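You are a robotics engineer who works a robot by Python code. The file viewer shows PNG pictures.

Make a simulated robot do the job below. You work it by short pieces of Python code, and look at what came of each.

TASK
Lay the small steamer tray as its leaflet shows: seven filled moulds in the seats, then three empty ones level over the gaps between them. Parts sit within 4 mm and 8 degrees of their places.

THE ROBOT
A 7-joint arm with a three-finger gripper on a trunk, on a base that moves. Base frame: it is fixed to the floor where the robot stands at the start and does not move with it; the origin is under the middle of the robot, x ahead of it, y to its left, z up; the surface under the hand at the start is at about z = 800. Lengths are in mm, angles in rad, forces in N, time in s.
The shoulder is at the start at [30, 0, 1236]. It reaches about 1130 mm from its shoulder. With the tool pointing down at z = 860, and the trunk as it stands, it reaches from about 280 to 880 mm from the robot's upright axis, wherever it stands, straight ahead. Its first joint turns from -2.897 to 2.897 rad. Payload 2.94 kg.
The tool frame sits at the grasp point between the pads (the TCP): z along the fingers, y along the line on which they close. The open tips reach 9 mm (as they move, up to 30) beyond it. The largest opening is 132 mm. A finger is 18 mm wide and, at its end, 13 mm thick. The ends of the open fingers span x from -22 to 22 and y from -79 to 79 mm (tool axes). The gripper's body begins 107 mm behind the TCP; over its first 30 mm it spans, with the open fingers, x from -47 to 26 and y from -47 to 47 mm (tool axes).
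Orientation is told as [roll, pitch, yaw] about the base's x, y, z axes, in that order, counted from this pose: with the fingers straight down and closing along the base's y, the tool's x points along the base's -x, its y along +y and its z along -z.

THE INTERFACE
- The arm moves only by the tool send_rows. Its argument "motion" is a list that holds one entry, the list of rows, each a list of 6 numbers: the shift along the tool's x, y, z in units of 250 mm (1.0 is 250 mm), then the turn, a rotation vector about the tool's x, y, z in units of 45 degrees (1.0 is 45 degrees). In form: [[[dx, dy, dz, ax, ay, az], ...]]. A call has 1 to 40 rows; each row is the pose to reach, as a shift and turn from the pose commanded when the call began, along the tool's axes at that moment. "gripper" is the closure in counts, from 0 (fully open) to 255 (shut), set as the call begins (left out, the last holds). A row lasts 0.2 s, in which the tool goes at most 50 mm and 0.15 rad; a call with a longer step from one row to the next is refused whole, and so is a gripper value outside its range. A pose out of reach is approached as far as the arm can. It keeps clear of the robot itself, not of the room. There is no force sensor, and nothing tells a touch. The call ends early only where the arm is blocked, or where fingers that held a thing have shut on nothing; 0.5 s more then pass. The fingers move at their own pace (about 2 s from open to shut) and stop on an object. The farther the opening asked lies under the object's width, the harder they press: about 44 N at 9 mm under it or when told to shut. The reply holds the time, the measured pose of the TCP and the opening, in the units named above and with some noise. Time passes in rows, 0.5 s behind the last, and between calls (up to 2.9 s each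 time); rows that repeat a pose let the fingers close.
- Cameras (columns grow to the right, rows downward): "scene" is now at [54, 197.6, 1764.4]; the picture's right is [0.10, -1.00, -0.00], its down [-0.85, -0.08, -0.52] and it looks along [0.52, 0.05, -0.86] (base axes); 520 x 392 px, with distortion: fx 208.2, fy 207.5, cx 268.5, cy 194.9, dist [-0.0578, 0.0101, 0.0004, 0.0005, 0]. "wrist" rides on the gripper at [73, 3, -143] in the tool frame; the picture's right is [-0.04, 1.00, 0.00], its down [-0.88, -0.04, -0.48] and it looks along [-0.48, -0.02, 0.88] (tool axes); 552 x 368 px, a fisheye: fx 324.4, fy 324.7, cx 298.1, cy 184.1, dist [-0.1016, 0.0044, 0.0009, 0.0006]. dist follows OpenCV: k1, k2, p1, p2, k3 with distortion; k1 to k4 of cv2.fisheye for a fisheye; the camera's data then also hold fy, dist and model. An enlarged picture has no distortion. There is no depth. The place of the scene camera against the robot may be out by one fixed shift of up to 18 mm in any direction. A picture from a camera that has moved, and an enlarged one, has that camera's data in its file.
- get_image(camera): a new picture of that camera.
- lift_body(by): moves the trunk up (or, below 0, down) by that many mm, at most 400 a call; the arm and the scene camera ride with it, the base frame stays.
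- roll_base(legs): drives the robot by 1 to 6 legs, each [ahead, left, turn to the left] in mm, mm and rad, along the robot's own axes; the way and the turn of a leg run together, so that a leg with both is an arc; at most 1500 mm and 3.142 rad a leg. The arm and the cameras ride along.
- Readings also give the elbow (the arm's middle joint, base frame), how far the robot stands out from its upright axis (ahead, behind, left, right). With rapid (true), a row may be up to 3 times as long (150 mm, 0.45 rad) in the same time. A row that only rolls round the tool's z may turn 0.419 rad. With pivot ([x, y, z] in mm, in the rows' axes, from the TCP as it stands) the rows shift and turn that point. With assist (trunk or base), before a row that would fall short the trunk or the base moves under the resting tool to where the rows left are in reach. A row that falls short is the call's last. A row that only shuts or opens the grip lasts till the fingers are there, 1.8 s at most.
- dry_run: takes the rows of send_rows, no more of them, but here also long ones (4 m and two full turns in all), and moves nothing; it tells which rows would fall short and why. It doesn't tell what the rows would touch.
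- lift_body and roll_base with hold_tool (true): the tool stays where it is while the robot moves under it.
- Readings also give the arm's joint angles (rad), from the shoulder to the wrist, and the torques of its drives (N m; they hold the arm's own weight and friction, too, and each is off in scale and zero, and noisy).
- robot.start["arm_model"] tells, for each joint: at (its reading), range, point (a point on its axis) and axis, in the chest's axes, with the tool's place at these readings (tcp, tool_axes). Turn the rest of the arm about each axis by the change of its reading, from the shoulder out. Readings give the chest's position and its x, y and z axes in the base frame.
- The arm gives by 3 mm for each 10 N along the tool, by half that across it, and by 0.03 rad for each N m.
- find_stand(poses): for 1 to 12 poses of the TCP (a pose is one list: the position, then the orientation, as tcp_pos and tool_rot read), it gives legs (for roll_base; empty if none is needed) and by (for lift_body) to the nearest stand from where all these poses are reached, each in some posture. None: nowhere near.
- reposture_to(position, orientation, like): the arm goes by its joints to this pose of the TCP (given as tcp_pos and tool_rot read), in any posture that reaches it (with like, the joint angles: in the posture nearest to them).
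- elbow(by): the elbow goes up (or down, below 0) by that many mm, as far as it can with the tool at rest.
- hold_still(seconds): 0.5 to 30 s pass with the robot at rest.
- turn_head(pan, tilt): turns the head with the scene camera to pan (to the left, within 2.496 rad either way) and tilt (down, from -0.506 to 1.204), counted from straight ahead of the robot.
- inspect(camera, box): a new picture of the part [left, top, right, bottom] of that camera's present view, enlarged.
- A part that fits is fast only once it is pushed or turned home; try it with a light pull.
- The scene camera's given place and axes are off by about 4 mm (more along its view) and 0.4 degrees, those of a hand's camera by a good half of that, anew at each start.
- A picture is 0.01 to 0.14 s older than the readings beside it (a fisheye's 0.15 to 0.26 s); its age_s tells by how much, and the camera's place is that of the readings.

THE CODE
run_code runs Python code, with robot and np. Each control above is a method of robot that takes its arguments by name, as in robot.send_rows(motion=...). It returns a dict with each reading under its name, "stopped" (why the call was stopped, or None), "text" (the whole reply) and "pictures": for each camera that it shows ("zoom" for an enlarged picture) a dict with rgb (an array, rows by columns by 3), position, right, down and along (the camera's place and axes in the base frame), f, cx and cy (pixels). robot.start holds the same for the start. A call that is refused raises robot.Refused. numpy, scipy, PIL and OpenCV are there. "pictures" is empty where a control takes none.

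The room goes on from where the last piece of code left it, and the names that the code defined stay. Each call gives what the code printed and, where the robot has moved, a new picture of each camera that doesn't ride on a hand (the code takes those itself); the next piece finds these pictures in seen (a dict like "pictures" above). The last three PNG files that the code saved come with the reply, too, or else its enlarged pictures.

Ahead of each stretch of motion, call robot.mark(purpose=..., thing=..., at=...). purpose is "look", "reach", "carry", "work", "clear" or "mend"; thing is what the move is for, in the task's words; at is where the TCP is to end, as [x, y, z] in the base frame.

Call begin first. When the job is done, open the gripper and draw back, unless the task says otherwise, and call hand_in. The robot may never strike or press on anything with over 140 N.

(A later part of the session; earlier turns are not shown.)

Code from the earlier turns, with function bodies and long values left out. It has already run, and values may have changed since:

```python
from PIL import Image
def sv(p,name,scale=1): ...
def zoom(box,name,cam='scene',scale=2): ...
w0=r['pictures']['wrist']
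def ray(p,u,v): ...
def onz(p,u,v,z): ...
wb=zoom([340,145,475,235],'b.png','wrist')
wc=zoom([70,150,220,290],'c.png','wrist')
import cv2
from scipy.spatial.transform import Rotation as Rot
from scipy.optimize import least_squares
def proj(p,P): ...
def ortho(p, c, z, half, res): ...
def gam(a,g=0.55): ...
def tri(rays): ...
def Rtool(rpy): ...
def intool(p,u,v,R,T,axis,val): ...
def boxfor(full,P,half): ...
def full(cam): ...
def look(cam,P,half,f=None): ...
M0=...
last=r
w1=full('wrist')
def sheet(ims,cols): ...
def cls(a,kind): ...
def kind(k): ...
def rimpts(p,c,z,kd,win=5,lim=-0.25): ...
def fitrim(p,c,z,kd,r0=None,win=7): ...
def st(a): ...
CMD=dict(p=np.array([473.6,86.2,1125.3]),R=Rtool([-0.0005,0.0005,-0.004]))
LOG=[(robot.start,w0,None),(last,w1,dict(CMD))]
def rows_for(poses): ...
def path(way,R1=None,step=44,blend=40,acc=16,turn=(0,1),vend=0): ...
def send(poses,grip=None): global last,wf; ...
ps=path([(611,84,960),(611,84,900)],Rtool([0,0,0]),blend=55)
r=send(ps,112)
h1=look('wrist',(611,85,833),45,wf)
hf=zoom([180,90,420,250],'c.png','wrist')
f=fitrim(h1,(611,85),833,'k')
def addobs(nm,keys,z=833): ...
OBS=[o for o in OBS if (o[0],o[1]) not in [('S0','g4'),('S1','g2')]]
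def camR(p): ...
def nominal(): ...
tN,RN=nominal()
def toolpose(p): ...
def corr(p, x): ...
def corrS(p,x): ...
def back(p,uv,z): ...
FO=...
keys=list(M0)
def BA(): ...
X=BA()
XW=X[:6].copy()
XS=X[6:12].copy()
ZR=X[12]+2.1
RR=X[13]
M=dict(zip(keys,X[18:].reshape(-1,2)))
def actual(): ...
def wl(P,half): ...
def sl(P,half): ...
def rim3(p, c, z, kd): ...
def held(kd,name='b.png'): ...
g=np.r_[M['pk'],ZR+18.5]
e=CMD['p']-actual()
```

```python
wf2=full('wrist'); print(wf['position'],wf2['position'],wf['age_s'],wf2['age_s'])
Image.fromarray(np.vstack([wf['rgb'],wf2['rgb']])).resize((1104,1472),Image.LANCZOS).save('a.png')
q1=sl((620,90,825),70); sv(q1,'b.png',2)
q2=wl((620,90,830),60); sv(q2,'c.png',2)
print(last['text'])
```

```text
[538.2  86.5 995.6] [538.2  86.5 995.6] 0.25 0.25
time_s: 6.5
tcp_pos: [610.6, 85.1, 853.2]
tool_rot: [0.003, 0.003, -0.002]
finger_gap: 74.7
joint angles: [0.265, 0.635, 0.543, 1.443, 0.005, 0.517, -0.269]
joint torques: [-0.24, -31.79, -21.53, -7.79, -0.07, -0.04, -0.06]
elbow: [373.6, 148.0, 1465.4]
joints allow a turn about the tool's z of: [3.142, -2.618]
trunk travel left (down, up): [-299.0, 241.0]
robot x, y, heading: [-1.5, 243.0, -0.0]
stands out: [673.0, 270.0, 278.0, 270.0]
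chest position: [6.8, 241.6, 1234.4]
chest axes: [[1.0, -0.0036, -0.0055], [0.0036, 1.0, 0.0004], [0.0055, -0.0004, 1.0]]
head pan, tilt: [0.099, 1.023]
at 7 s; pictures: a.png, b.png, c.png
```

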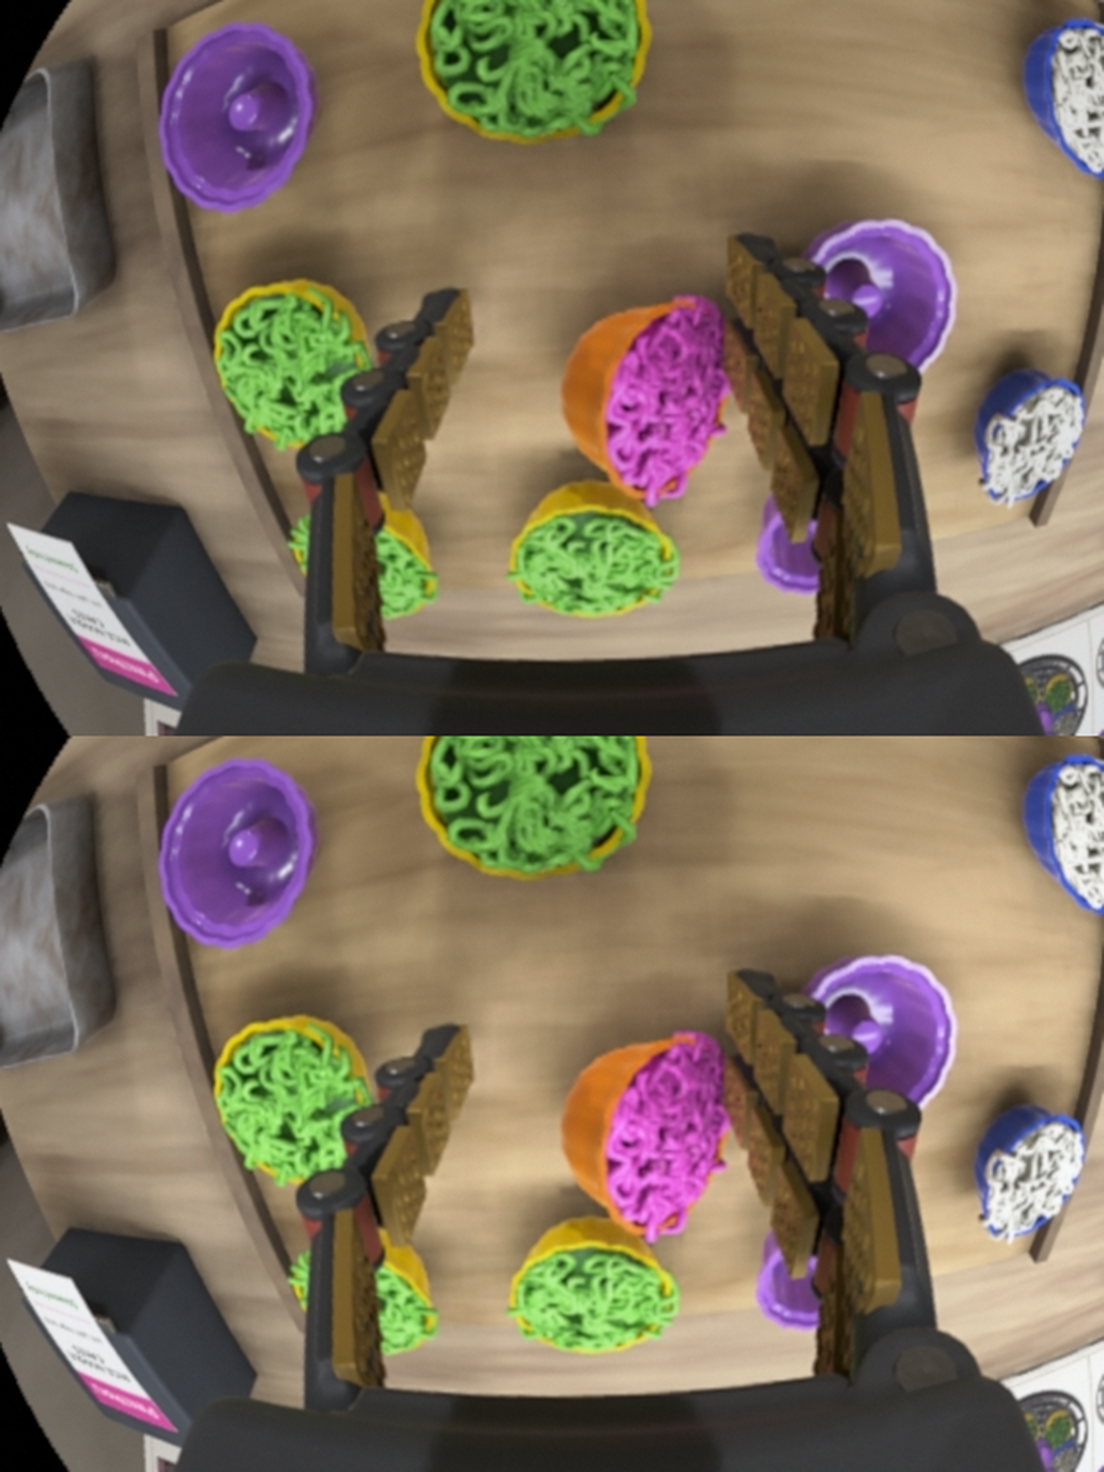

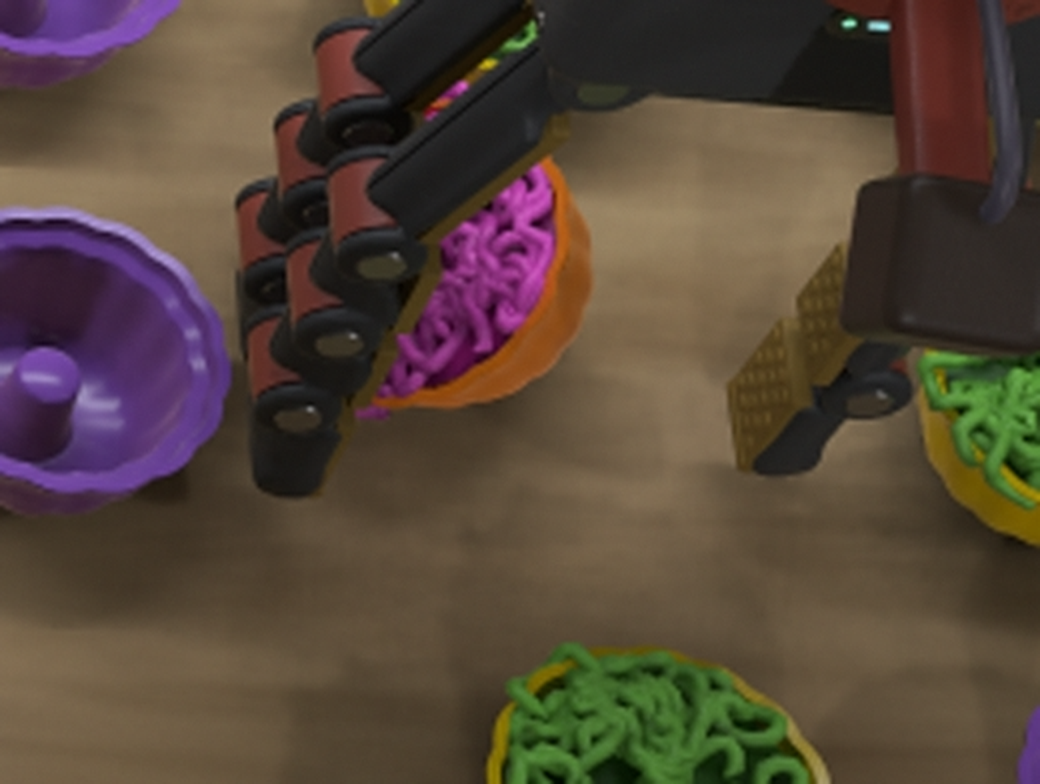

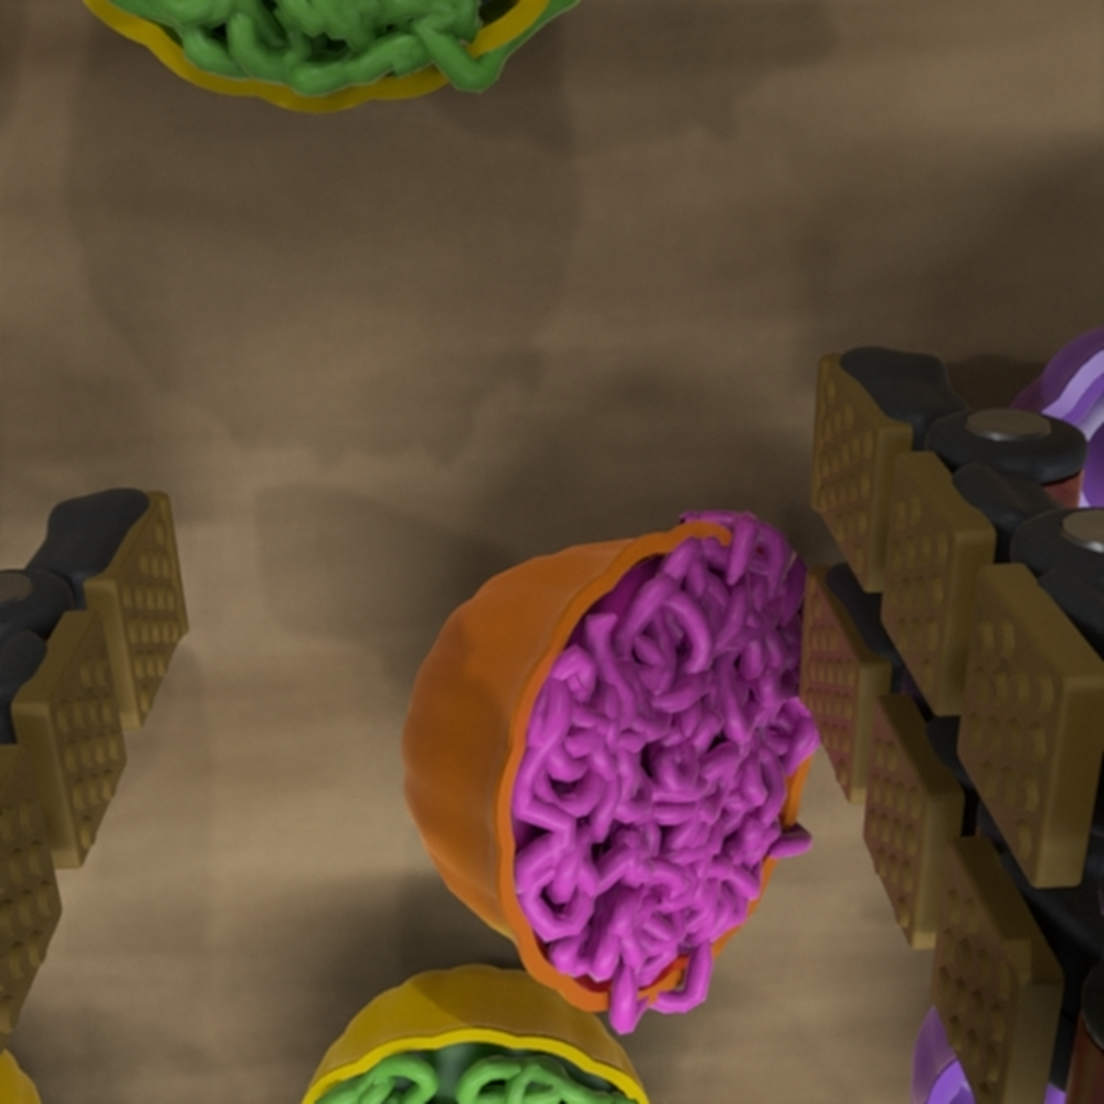

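```python
sav=dict(CMD); CMD.update(LOG[-2][2]); pp=path([g+e+[0,0,30],g+e],blend=10,acc=10); print(np.array([p for p,_ in pp]), np.array(rows_for(pp))); CMD.update(sav)
pw=np.array([(700,520),(660,535),(620,560),(585,600),(550,645),(520,700),(505,760),(498,820),(500,880),(515,930),(540,975),(575,1003),(600,1010),(745,920),(802,800),(808,770)])/2
psn=np.array([(552,160),(565,200),(566,240),(550,290),(520,340),(480,375),(440,395),(400,405)])/2
def circ(x,r,n=720,h=0):
    R=Rot.from_rotvec([x[3],x[4],0]).as_matrix();a=np.linspace(0,2*np.pi,n)
    return x[:3]+np.stack([r*np.cos(a),r*np.sin(a),h+0*a],-1)@R.T
def cd(p,pts,x):
    uv=proj(p,circ(x,RR,3000));return np.min(np.linalg.norm(uv[None]-pts[:,None],axis=-1),1)/p['f']*np.linalg.norm(x[:3]-p['position'])
s=least_squares(lambda x:np.r_[cd(q2,pw,x),0.5*cd(q1,psn,x)],[628,105,838,-0.8,-0.2],x_scale=[1,1,1,.03,.03],diff_step=1e-4)
xt=s.x;Rt=Rot.from_rotvec([xt[3],xt[4],0]).as_matrix();print(xt,s.fun.round(1),'axis',Rt[:,2],np.degrees(np.arccos(Rt[2,2])))
print('rim z range',circ(xt,RR)[:,2].min(),circ(xt,RR)[:,2].max(),'bottom centre',xt[:3]-30*Rt[:,2])
for r_,h_ in [(16,-30),(18,-30),(20,-30),(23,-18),(21,-23)]: c_=circ(xt,r_,h=h_);print(r_,h_,c_[c_[:,2].argmin()])
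T,R=toolpose(wf)
for a,b in [(-4,37.3),(-22,37.3),(-4,50),(-22,50),(4,37.3)]:
    P=T+R@np.array([a,b,27.8]);print(P.round(1),(Rt.T@(P-xt[:3])).round(1))
def over(p,curves,name,sc=2):
    im=cv2.resize(p['rgb'],None,fx=sc,fy=sc,interpolation=cv2.INTER_CUBIC)
    for c in curves: cv2.polylines(im,[((proj(p,c)+.5)*sc*16-8).astype(np.int32)],False,(0,255,255),1,cv2.LINE_AA,4)
    Image.fromarray(im).save(name)
over(q2,[circ(xt,RR),circ(xt,18,h=-30),circ(xt,23,h=-18)],'a.png');over(q1,[circ(xt,RR),circ(xt,18,h=-30)],'b.png')
for k in ['g1','p3','g3','p2']:
    f=fitrim(wl((*M[k],ZR),42),M[k],ZR,kind(k));print(k,f['c']-M[k],f['r'])
```

```text
[[611.3129  84.3174 896.2072]
 [612.1359  85.1522 884.8118]
 [612.455   85.4758 867.6377]
 [612.455   85.4758 856.181 ]
 [612.455   85.4758 852.362 ]] [[-0.0013  0.0013  0.0152  0.      0.      0.    ]
 [-0.0045  0.0046  0.0608  0.      0.      0.    ]
 [-0.0058  0.0059  0.1294  0.      0.      0.    ]
 [-0.0058  0.0059  0.1753  0.      0.      0.    ]
 [-0.0058  0.0059  0.1906  0.      0.      0.    ]]
[637.2417 103.2895 834.4584  -0.7794  -0.1263] [0.8 0.1 0.1 0.5 0.1 0.4 0.2 0.1 0.2 0.  0.1 0.4 0.4 0.  0.1 0.1 0.3 0.3 0.3 0.5 0.2 0.1 0.1 0.3] axis [-0.1136  0.7009  0.7041] 45.239494244311835
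rim z range 813.5222109689769 855.3944869762161 bottom centre [640.6491  82.2621 813.334 ]
16 -30 [638.8654  93.3863 801.9732]
18 -30 [638.6424  94.7768 800.553 ]
20 -30 [638.4194  96.1674 799.1329]
23 -18 [636.722  106.6641 805.4525]
21 -23 [637.5129 101.769  803.3519]
[615.4 119.9 825.2] [-21.9  17.3   7.6]
[633.4 119.9 825.1] [-4.1 18.2  5.5]
[615.5 132.6 825.2] [-21.3  26.4  16.5]
[633.5 132.6 825.2] [-3.4 27.2 14.4]
[607.4 120.  825.2] [-29.8  17.    8.5]
g1 [-0.8427 -1.2872] 29.265323460842737
p3 [ 1.1291 -0.0005] 29.122147376770045
g3 [ 0.2313 -0.0972] 29.315730279436686
p2 [ 0.5009 -2.7948] 29.176289525314544
at 7 s; pictures: a.png, b.png
```

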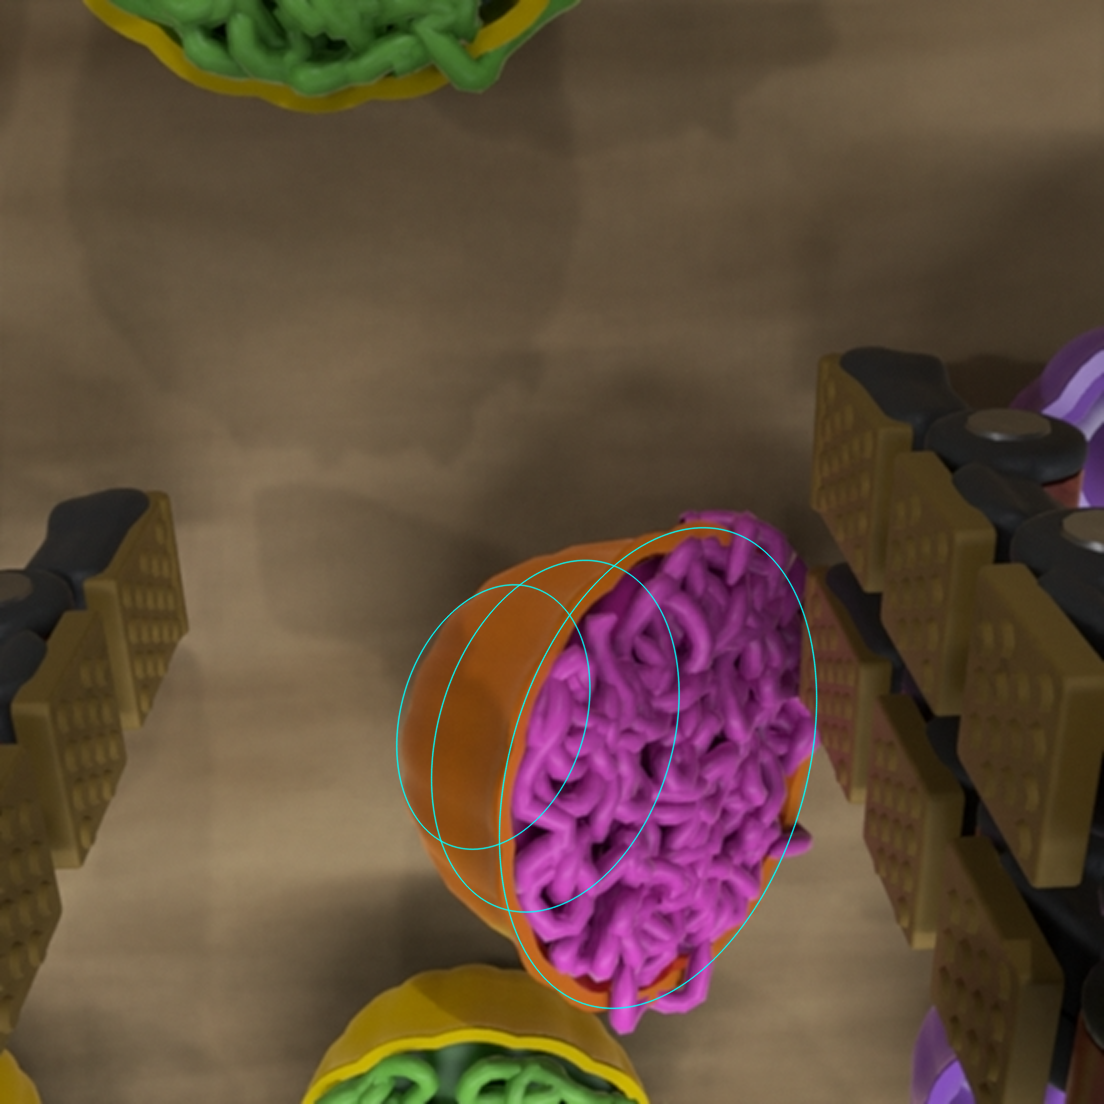

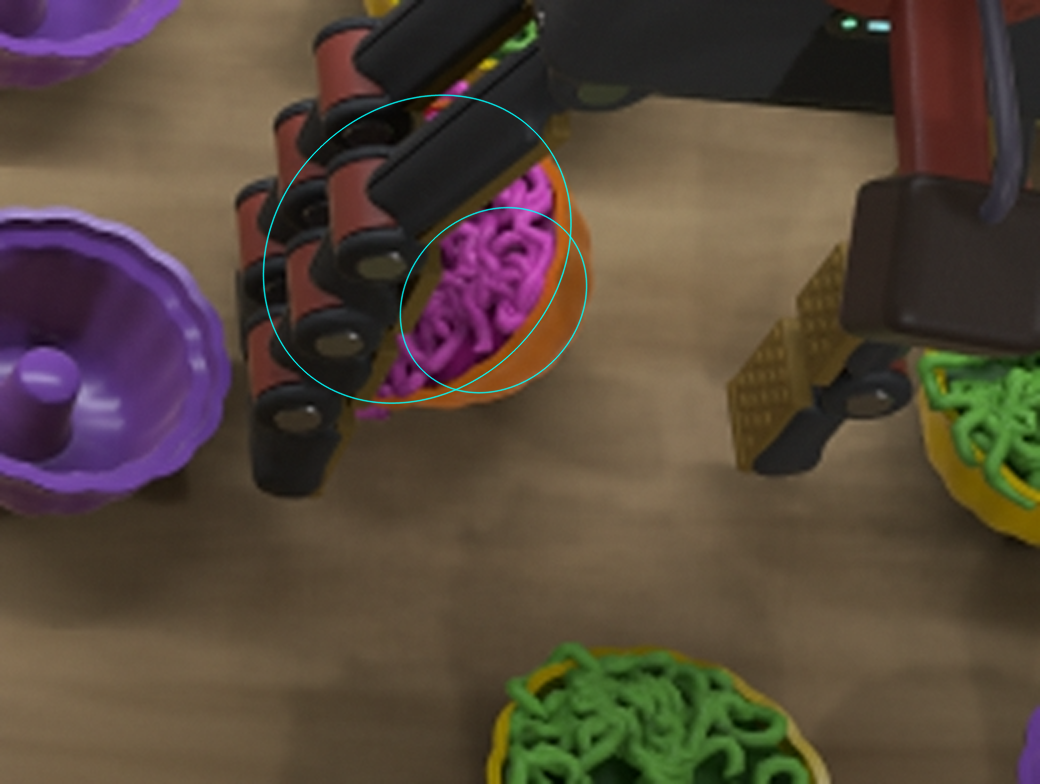

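```python
robot.mark(purpose='mend',thing='pink filled mould',at=[638,80,900])
p0=CMD['p'].copy()
ps=[(p0+np.array(d),CMD['R']) for d in [(0,-0.7,1),(0,-2,3),(0,-3.2,5.5),(0,-4,8.5),(0,-4.5,12),(0,-4.5,16),(1,-4.5,23),(5,-4.3,33),(14,-4,43),(23,-4,47),(27,-4,48)]]
send(ps)
sv(wf,'a.png',2)
q2=wl((638,82,830),55); sv(q2,'b.png',2)
print(actual(),rim3(q2,(640,80),ZR,'k'))
```

```text
t 9.0 stopped None cmd [639.5  81.5 900.4] tcp [637.9, 80.5, 901.3] [0.003, 0.003, -0.002] gap 74.7 chest [8.4, 242.0, 1234.8]
[638.0251  79.4239 901.7551] None
at 9 s; pictures: scene, a.png, b.png
```

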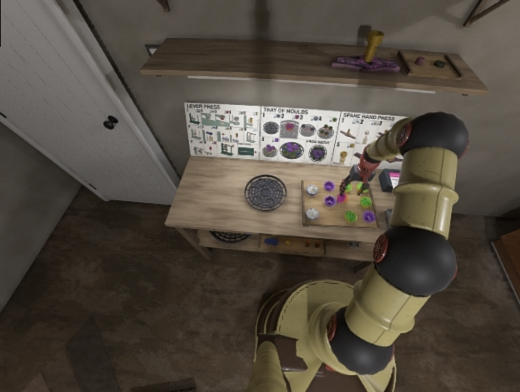

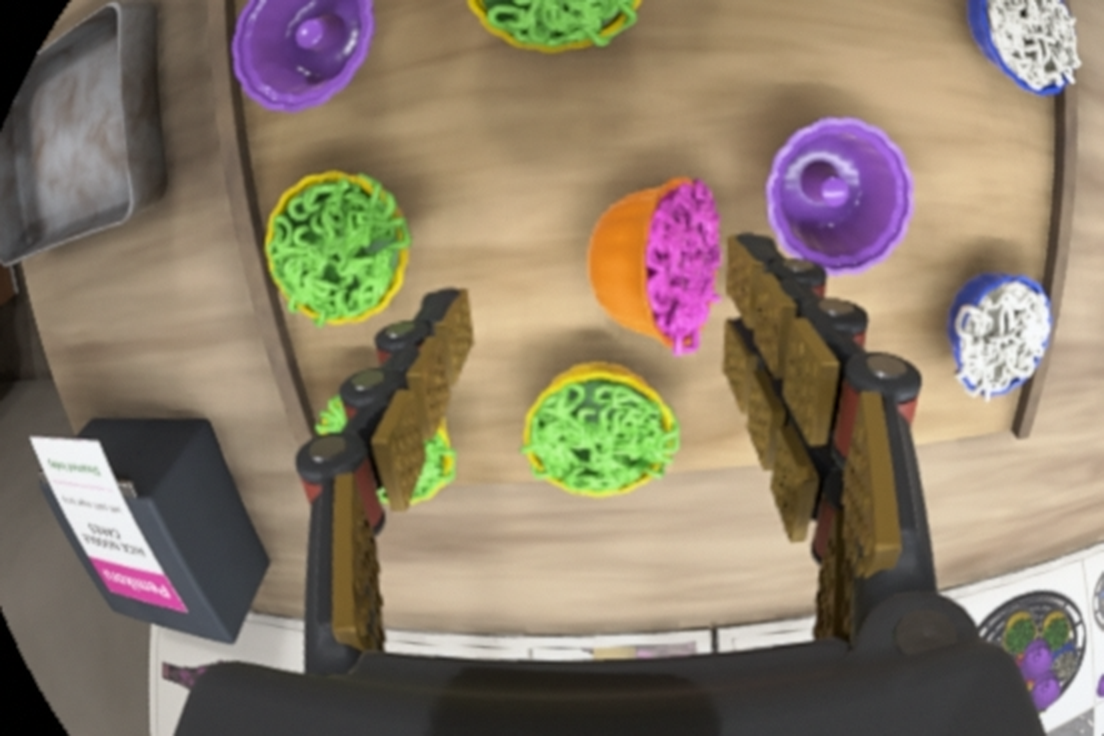

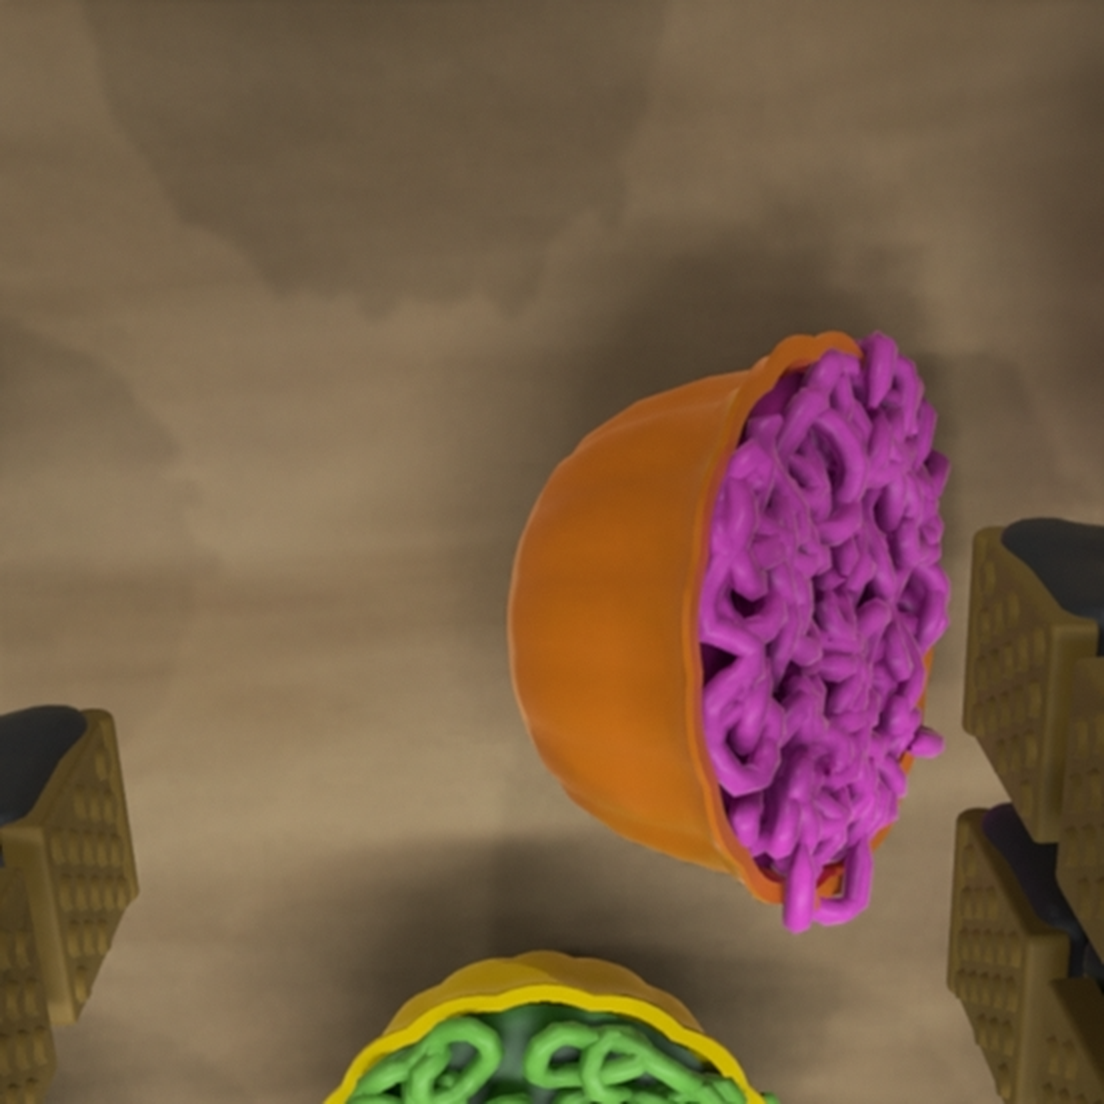

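```python
q1=sl((635,100,830),60); sv(q1,'c.png',2)
pw=np.array([(835,332),(795,338),(760,375),(732,425),(712,490),(695,560),(686,630),(690,700),(702,770),(722,835),(750,885),(778,903),(890,830),(912,770),(932,670)])/2
s=least_squares(lambda x:cd(q2,pw,x),[637,110,830,-1.05,-0.15],x_scale=[1,1,1,.03,.03],diff_step=1e-4)
xt=s.x;Rt=Rot.from_rotvec([xt[3],xt[4],0]).as_matrix();print(xt,s.fun.round(1),'axis',Rt[:,2],np.degrees(np.arccos(Rt[2,2])))
c_=circ(xt,RR);print('low',c_[c_[:,2].argmin()],'top',c_[c_[:,2].argmax()],'bottom centre',xt[:3]-30*Rt[:,2])
over(q2,[circ(xt,RR),circ(xt,15,h=-29),circ(xt,23,h=-18)],'a.png');over(q1,[circ(xt,RR),circ(xt,15,h=-29)],'b.png')
for k in ['g1','p3','g3','p2']:
    f=fitrim(wl((*M[k],ZR),42),M[k],ZR,kind(k));print(k,f['c']-M[k],f['r'])
```

```text
[637.2984 109.7233 837.3869  -1.0053  -0.1324] [0.1 0.2 0.1 0.1 0.3 0.  0.4 0.1 0.1 0.1 0.1 0.1 0.1 0.  0.1] axis [-0.1108  0.8417  0.5285] 58.09801225120998
low [635.1953 125.1629 812.3553] top [639.2737  94.2669 862.4184] bottom centre [640.6226  84.4726 821.5328]
g1 [ 3.66 -0.32] 29.624529112066906
p3 [ 3.4018 -0.5379] 29.570381225793422
g3 [ 3.5765 -0.5835] 29.589249287783435
p2 [ 3.7331 -0.3767] 29.474493163585247
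at 9 s; pictures: c.png, a.png, b.png
```

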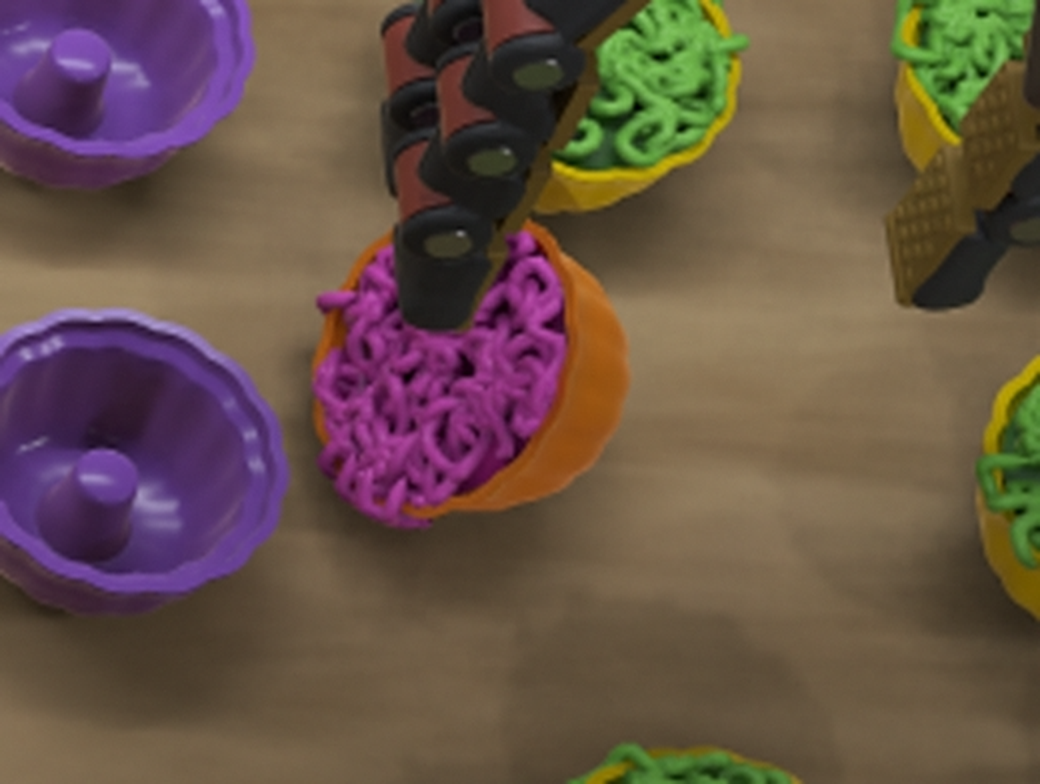

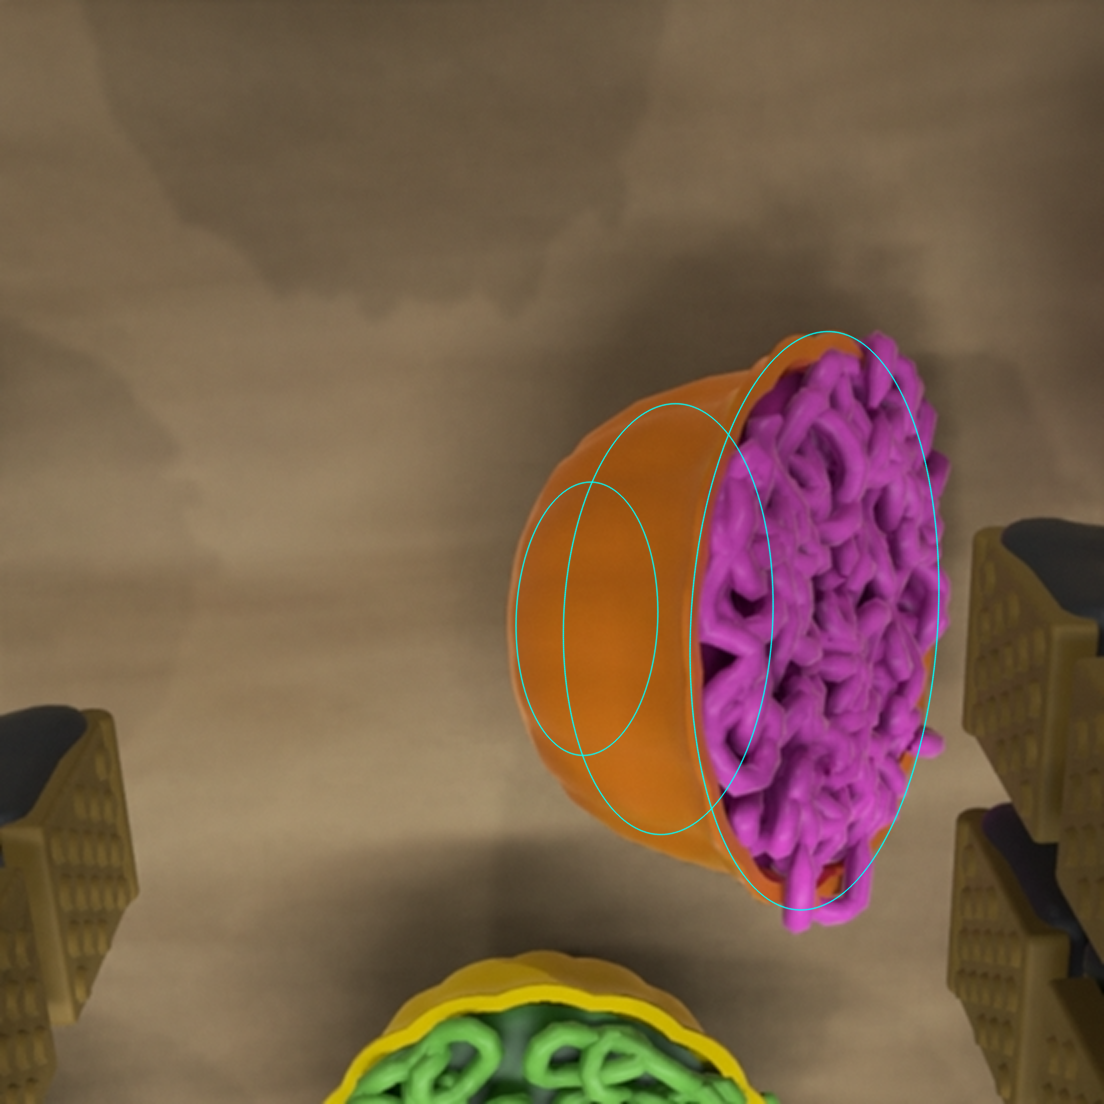

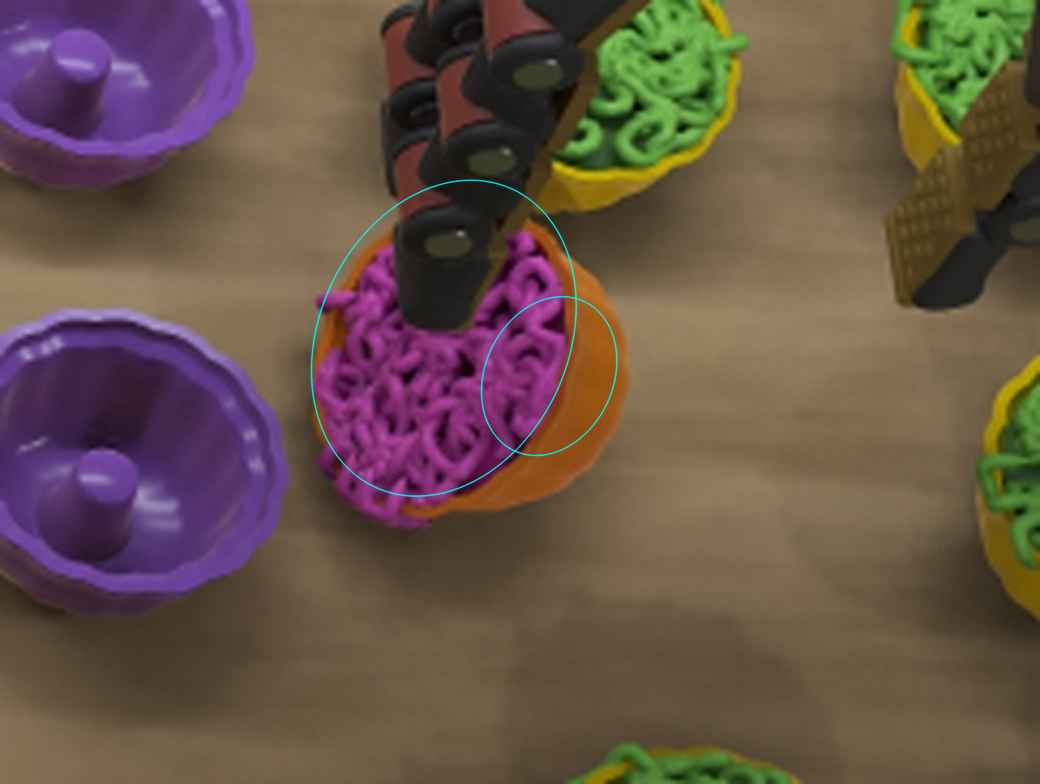

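```python
for k in ['p1','p2','p3','g3','g4','w2']:
    f=fitrim(sl((*M[k],ZR),42),M[k],ZR,kind(k));print(k,f['c']-M[k],f['r'])
q2c=dict(q2);q2c['position']=q2['position']-[3.6,-0.45,0]
psn=np.array([(525,218),(555,255),(568,300),(570,350),(556,405),(522,460),(470,500),(425,516),(313,400),(315,360),(350,270),(385,235)])/2
s=least_squares(lambda x:np.r_[cd(q2c,pw,x),cd(q1,psn,x)],[634,110,835,-1.05,-0.15],x_scale=[1,1,1,.03,.03],diff_step=1e-4)
xt=s.x;Rt=Rot.from_rotvec([xt[3],xt[4],0]).as_matrix();print(xt,s.fun.round(1),'axis',Rt[:,2],np.degrees(np.arccos(Rt[2,2])))
c_=circ(xt,RR);print('low',c_[c_[:,2].argmin()],'top',c_[c_[:,2].argmax()],'bottom centre',xt[:3]-30*Rt[:,2])
# profile from the silhouette
a=q2['rgb'].astype(float);m=((a[...,0]-a[...,1]>45)|(a[...,2]>a[...,1]+12)).astype(np.uint8);m=cv2.morphologyEx(m,cv2.MORPH_CLOSE,np.ones((7,7)))
for h in range(-2,-38,-2):
    best=0
    for r_ in np.arange(2,31,0.25):
        uv=proj(q2c,circ(xt,r_,200,h)).round().astype(int)
        if m[uv[:,1],uv[:,0]].mean()>0.99: best=r_
    print(h,best,circ(xt,best,200,h)[:,2].min().round(1))
```

```text
p1 [-0.2453 -0.1224] 29.529395725153048
p2 [-0.2678 -0.2414] 29.49127473353886
p3 [-0.0836 -0.15  ] 29.58181826189695
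g3 [-0.1097 -0.065 ] 29.54715347195943
g4 [-0.3062  0.0321] 29.146703444164388
w2 [-0.3712 -0.1225] 29.41103741768058
[633.6822 110.0577 836.5527  -1.0162  -0.1296] [0.2 0.  0.2 0.2 0.3 0.1 0.5 0.2 0.  0.1 0.4 0.2 0.6 0.5 0.4 0.2 0.4 0.6 0.2 0.1 0.2 0.1 0.3 0.5 0.5 0.2 0.6] axis [-0.1081  0.8475  0.5196] 58.69391520448801
low [631.812  125.2641 811.3604] top [635.6802  94.8677 861.7449] bottom centre [636.9251  84.6316 820.9644]
-2 28.5 811.2
-4 27.25 811.2
-6 26.25 811.0
-8 25.75 810.4
-10 25.5 809.6
-12 25.25 808.7
-14 24.75 808.1
-16 24.25 807.5
-18 23.75 806.9
-20 23.25 806.3
-22 22.0 806.3
-24 20.75 806.4
-26 19.25 806.6
-28 17.25 807.3
-30 14.5 808.6
-32 11.25 810.3
-34 8.5 811.6
-36 5.5 813.1
at 9 s; pictures: 107_zoom.png, 109_zoom.png, 111_zoom.png
```

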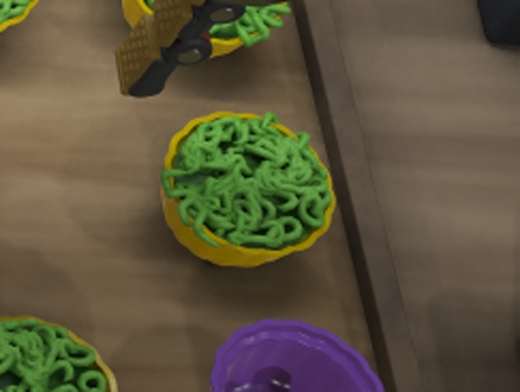

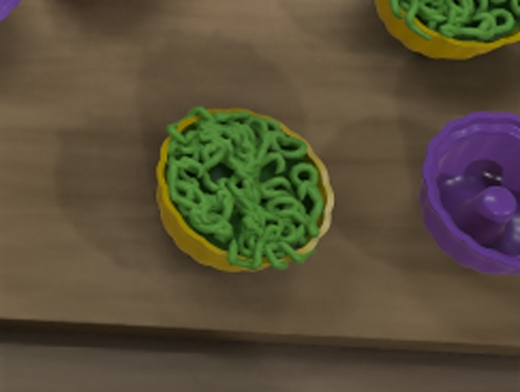

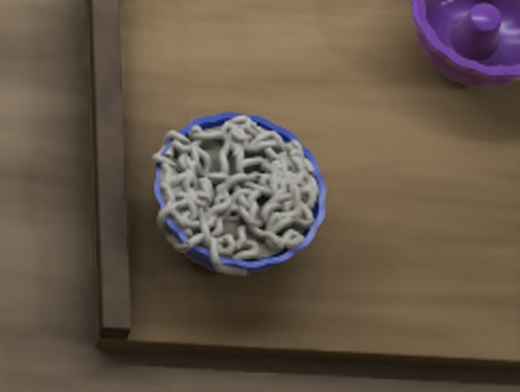

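```python
robot.mark(purpose='mend',thing='pink filled mould',at=[637,80,900])
e=CMD['p']-actual(); d=np.array([0.126,-0.992,0]); top=np.array([635.7,94.9,878.])
a0=top+d*17+e; Ry=Rtool([0,0,0.127])
sav=dict(CMD)
ps=path([a0],Ry,acc=8)
ps+=[(a0+d*s_,Ry) for s_ in (3,8,13,18,23,28,33,38,42,44)]
CMD.update(p=ps[-1][0],R=Ry)
ps+=path([ps[-1][0]+[0,0,22],np.array([637,80,900.])+e],Rtool([0,0,0]),blend=18,acc=12)
ps.append(ps[-1]); CMD.update(sav)
print(len(ps)); send(ps)
sv(wf,'a.png',2)
q2=wl((638,82,830),55); sv(q2,'b.png',2)
print(actual(),rim3(q2,(637,80),ZR,'k'))
```

```text
20
t 13.5 stopped None cmd [638.4  82.1 898.6] tcp [636.3, 81.3, 899.9] [-0.001, 0.0, 0.0] gap 74.7 chest [8.3, 242.0, 1234.8]
[636.3684  79.418  899.083 ] (array([637.1954,  84.0524, 833.6197]), 90, np.float64(0.27))
at 13 s; pictures: scene, a.png, b.png
```

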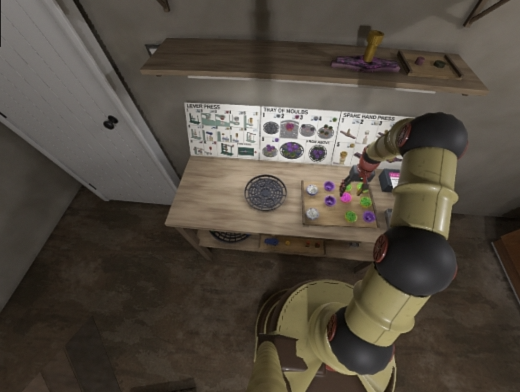

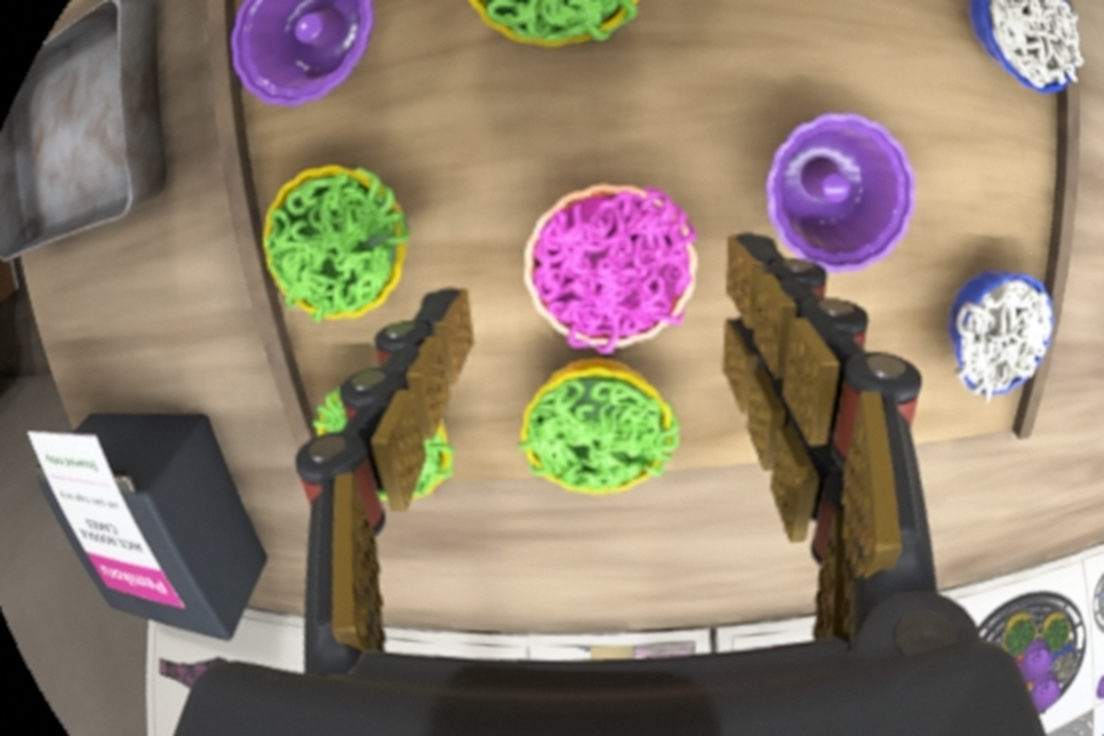

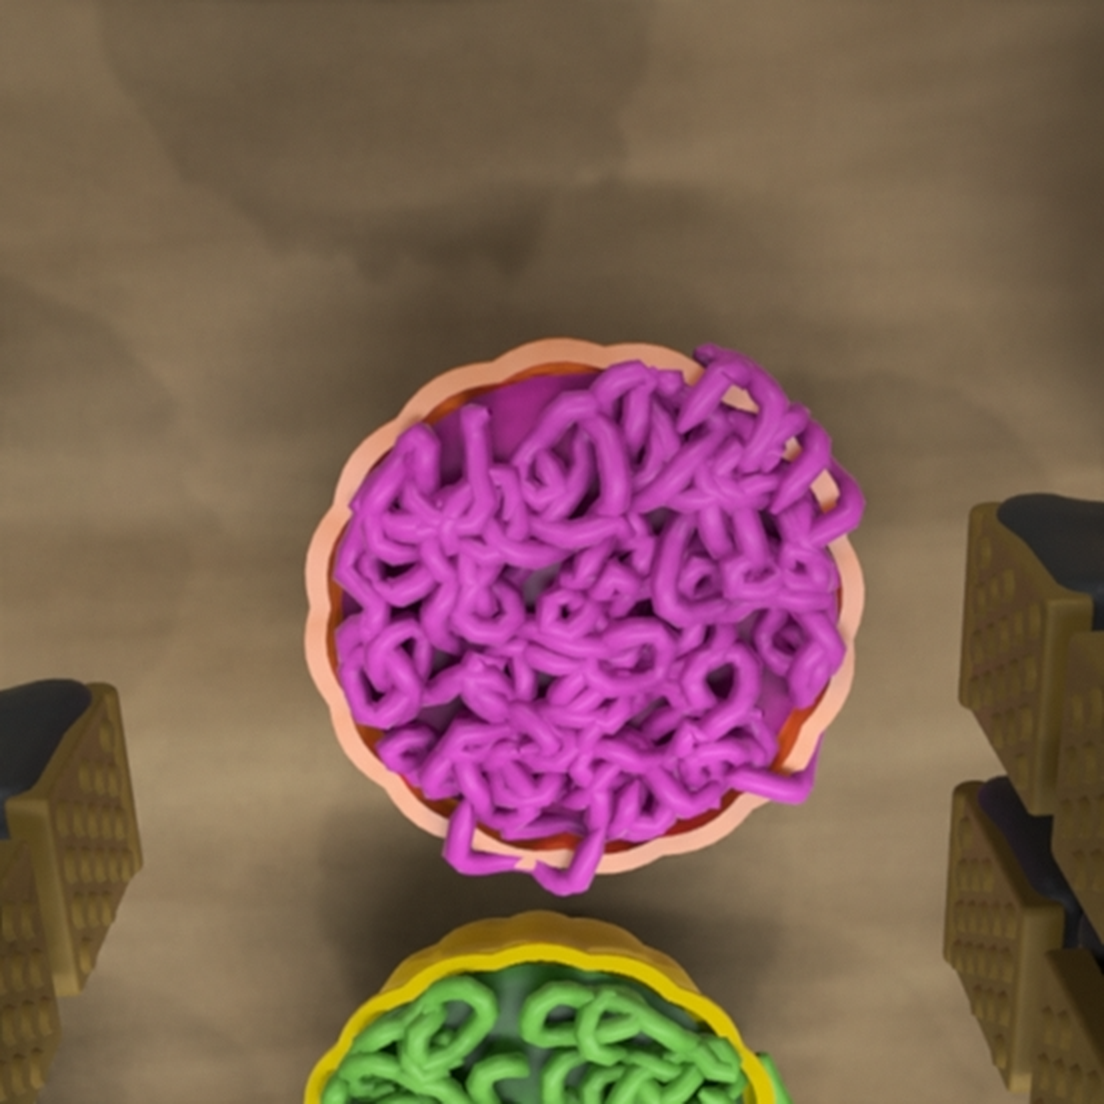

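```python
M['pk']=fitrim(q2,(637,84),834.3,'k')['c']; ZR=834.4
g=np.r_[M['pk'],ZR+18.5]
robot.mark(purpose='reach',thing='pink filled mould',at=g.tolist())
e=CMD['p']-actual()
ps=path([g+e+[0,0,20]],acc=6); send(ps+ps[-1:])
f=fitrim(wl((*M['pk'],ZR),45),M['pk'],ZR,'k'); print(f['c'],f['r'],actual())
assert np.linalg.norm(f['c']-actual()[:2])<3.5
g[:2]=f['c']; e=CMD['p']-actual()
ps=path([g+e],acc=4); send(ps+ps[-1:])
print(actual()-g)
h=held('k','a.png')
assert np.hypot(h[0],h[1])<3
send([(CMD['p'],CMD['R'])]*2,149)
H=held('k')
```

```text
t 14.7 stopped None cmd [639.   86.7 872.4] tcp [638.2, 85.3, 873.0] [-0.001, 0.0, 0.0] gap 74.7 chest [8.2, 242.2, 1234.8]
[636.1128  84.2865] 28.874749968939756 [636.8698  84.6183 873.5295]
t 16.0 stopped None cmd [638.3  86.3 851.8] tcp [636.1, 86.3, 853.8] [-0.001, 0.0, 0.0] gap 74.7 chest [8.3, 242.1, 1234.8]
[0.0057 1.4813 1.3046]
held rim [638.3  85.4 833.3] in tool [-2.1 -0.4 20.9] 90 0.28 tool [636.1  85.8 854.2]
t 17.2 stopped None cmd [638.3  86.3 851.8] tcp [635.8, 86.5, 853.3] [-0.001, 0.001, 0.0] gap 58.0 chest [8.2, 242.1, 1234.8]
held rim [638.3  86.2 833.3] in tool [-2.4  0.1 20.4] 82 0.27 tool [635.9  86.1 853.6]
at 17 s; pictures: scene, a.png, b.png
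```

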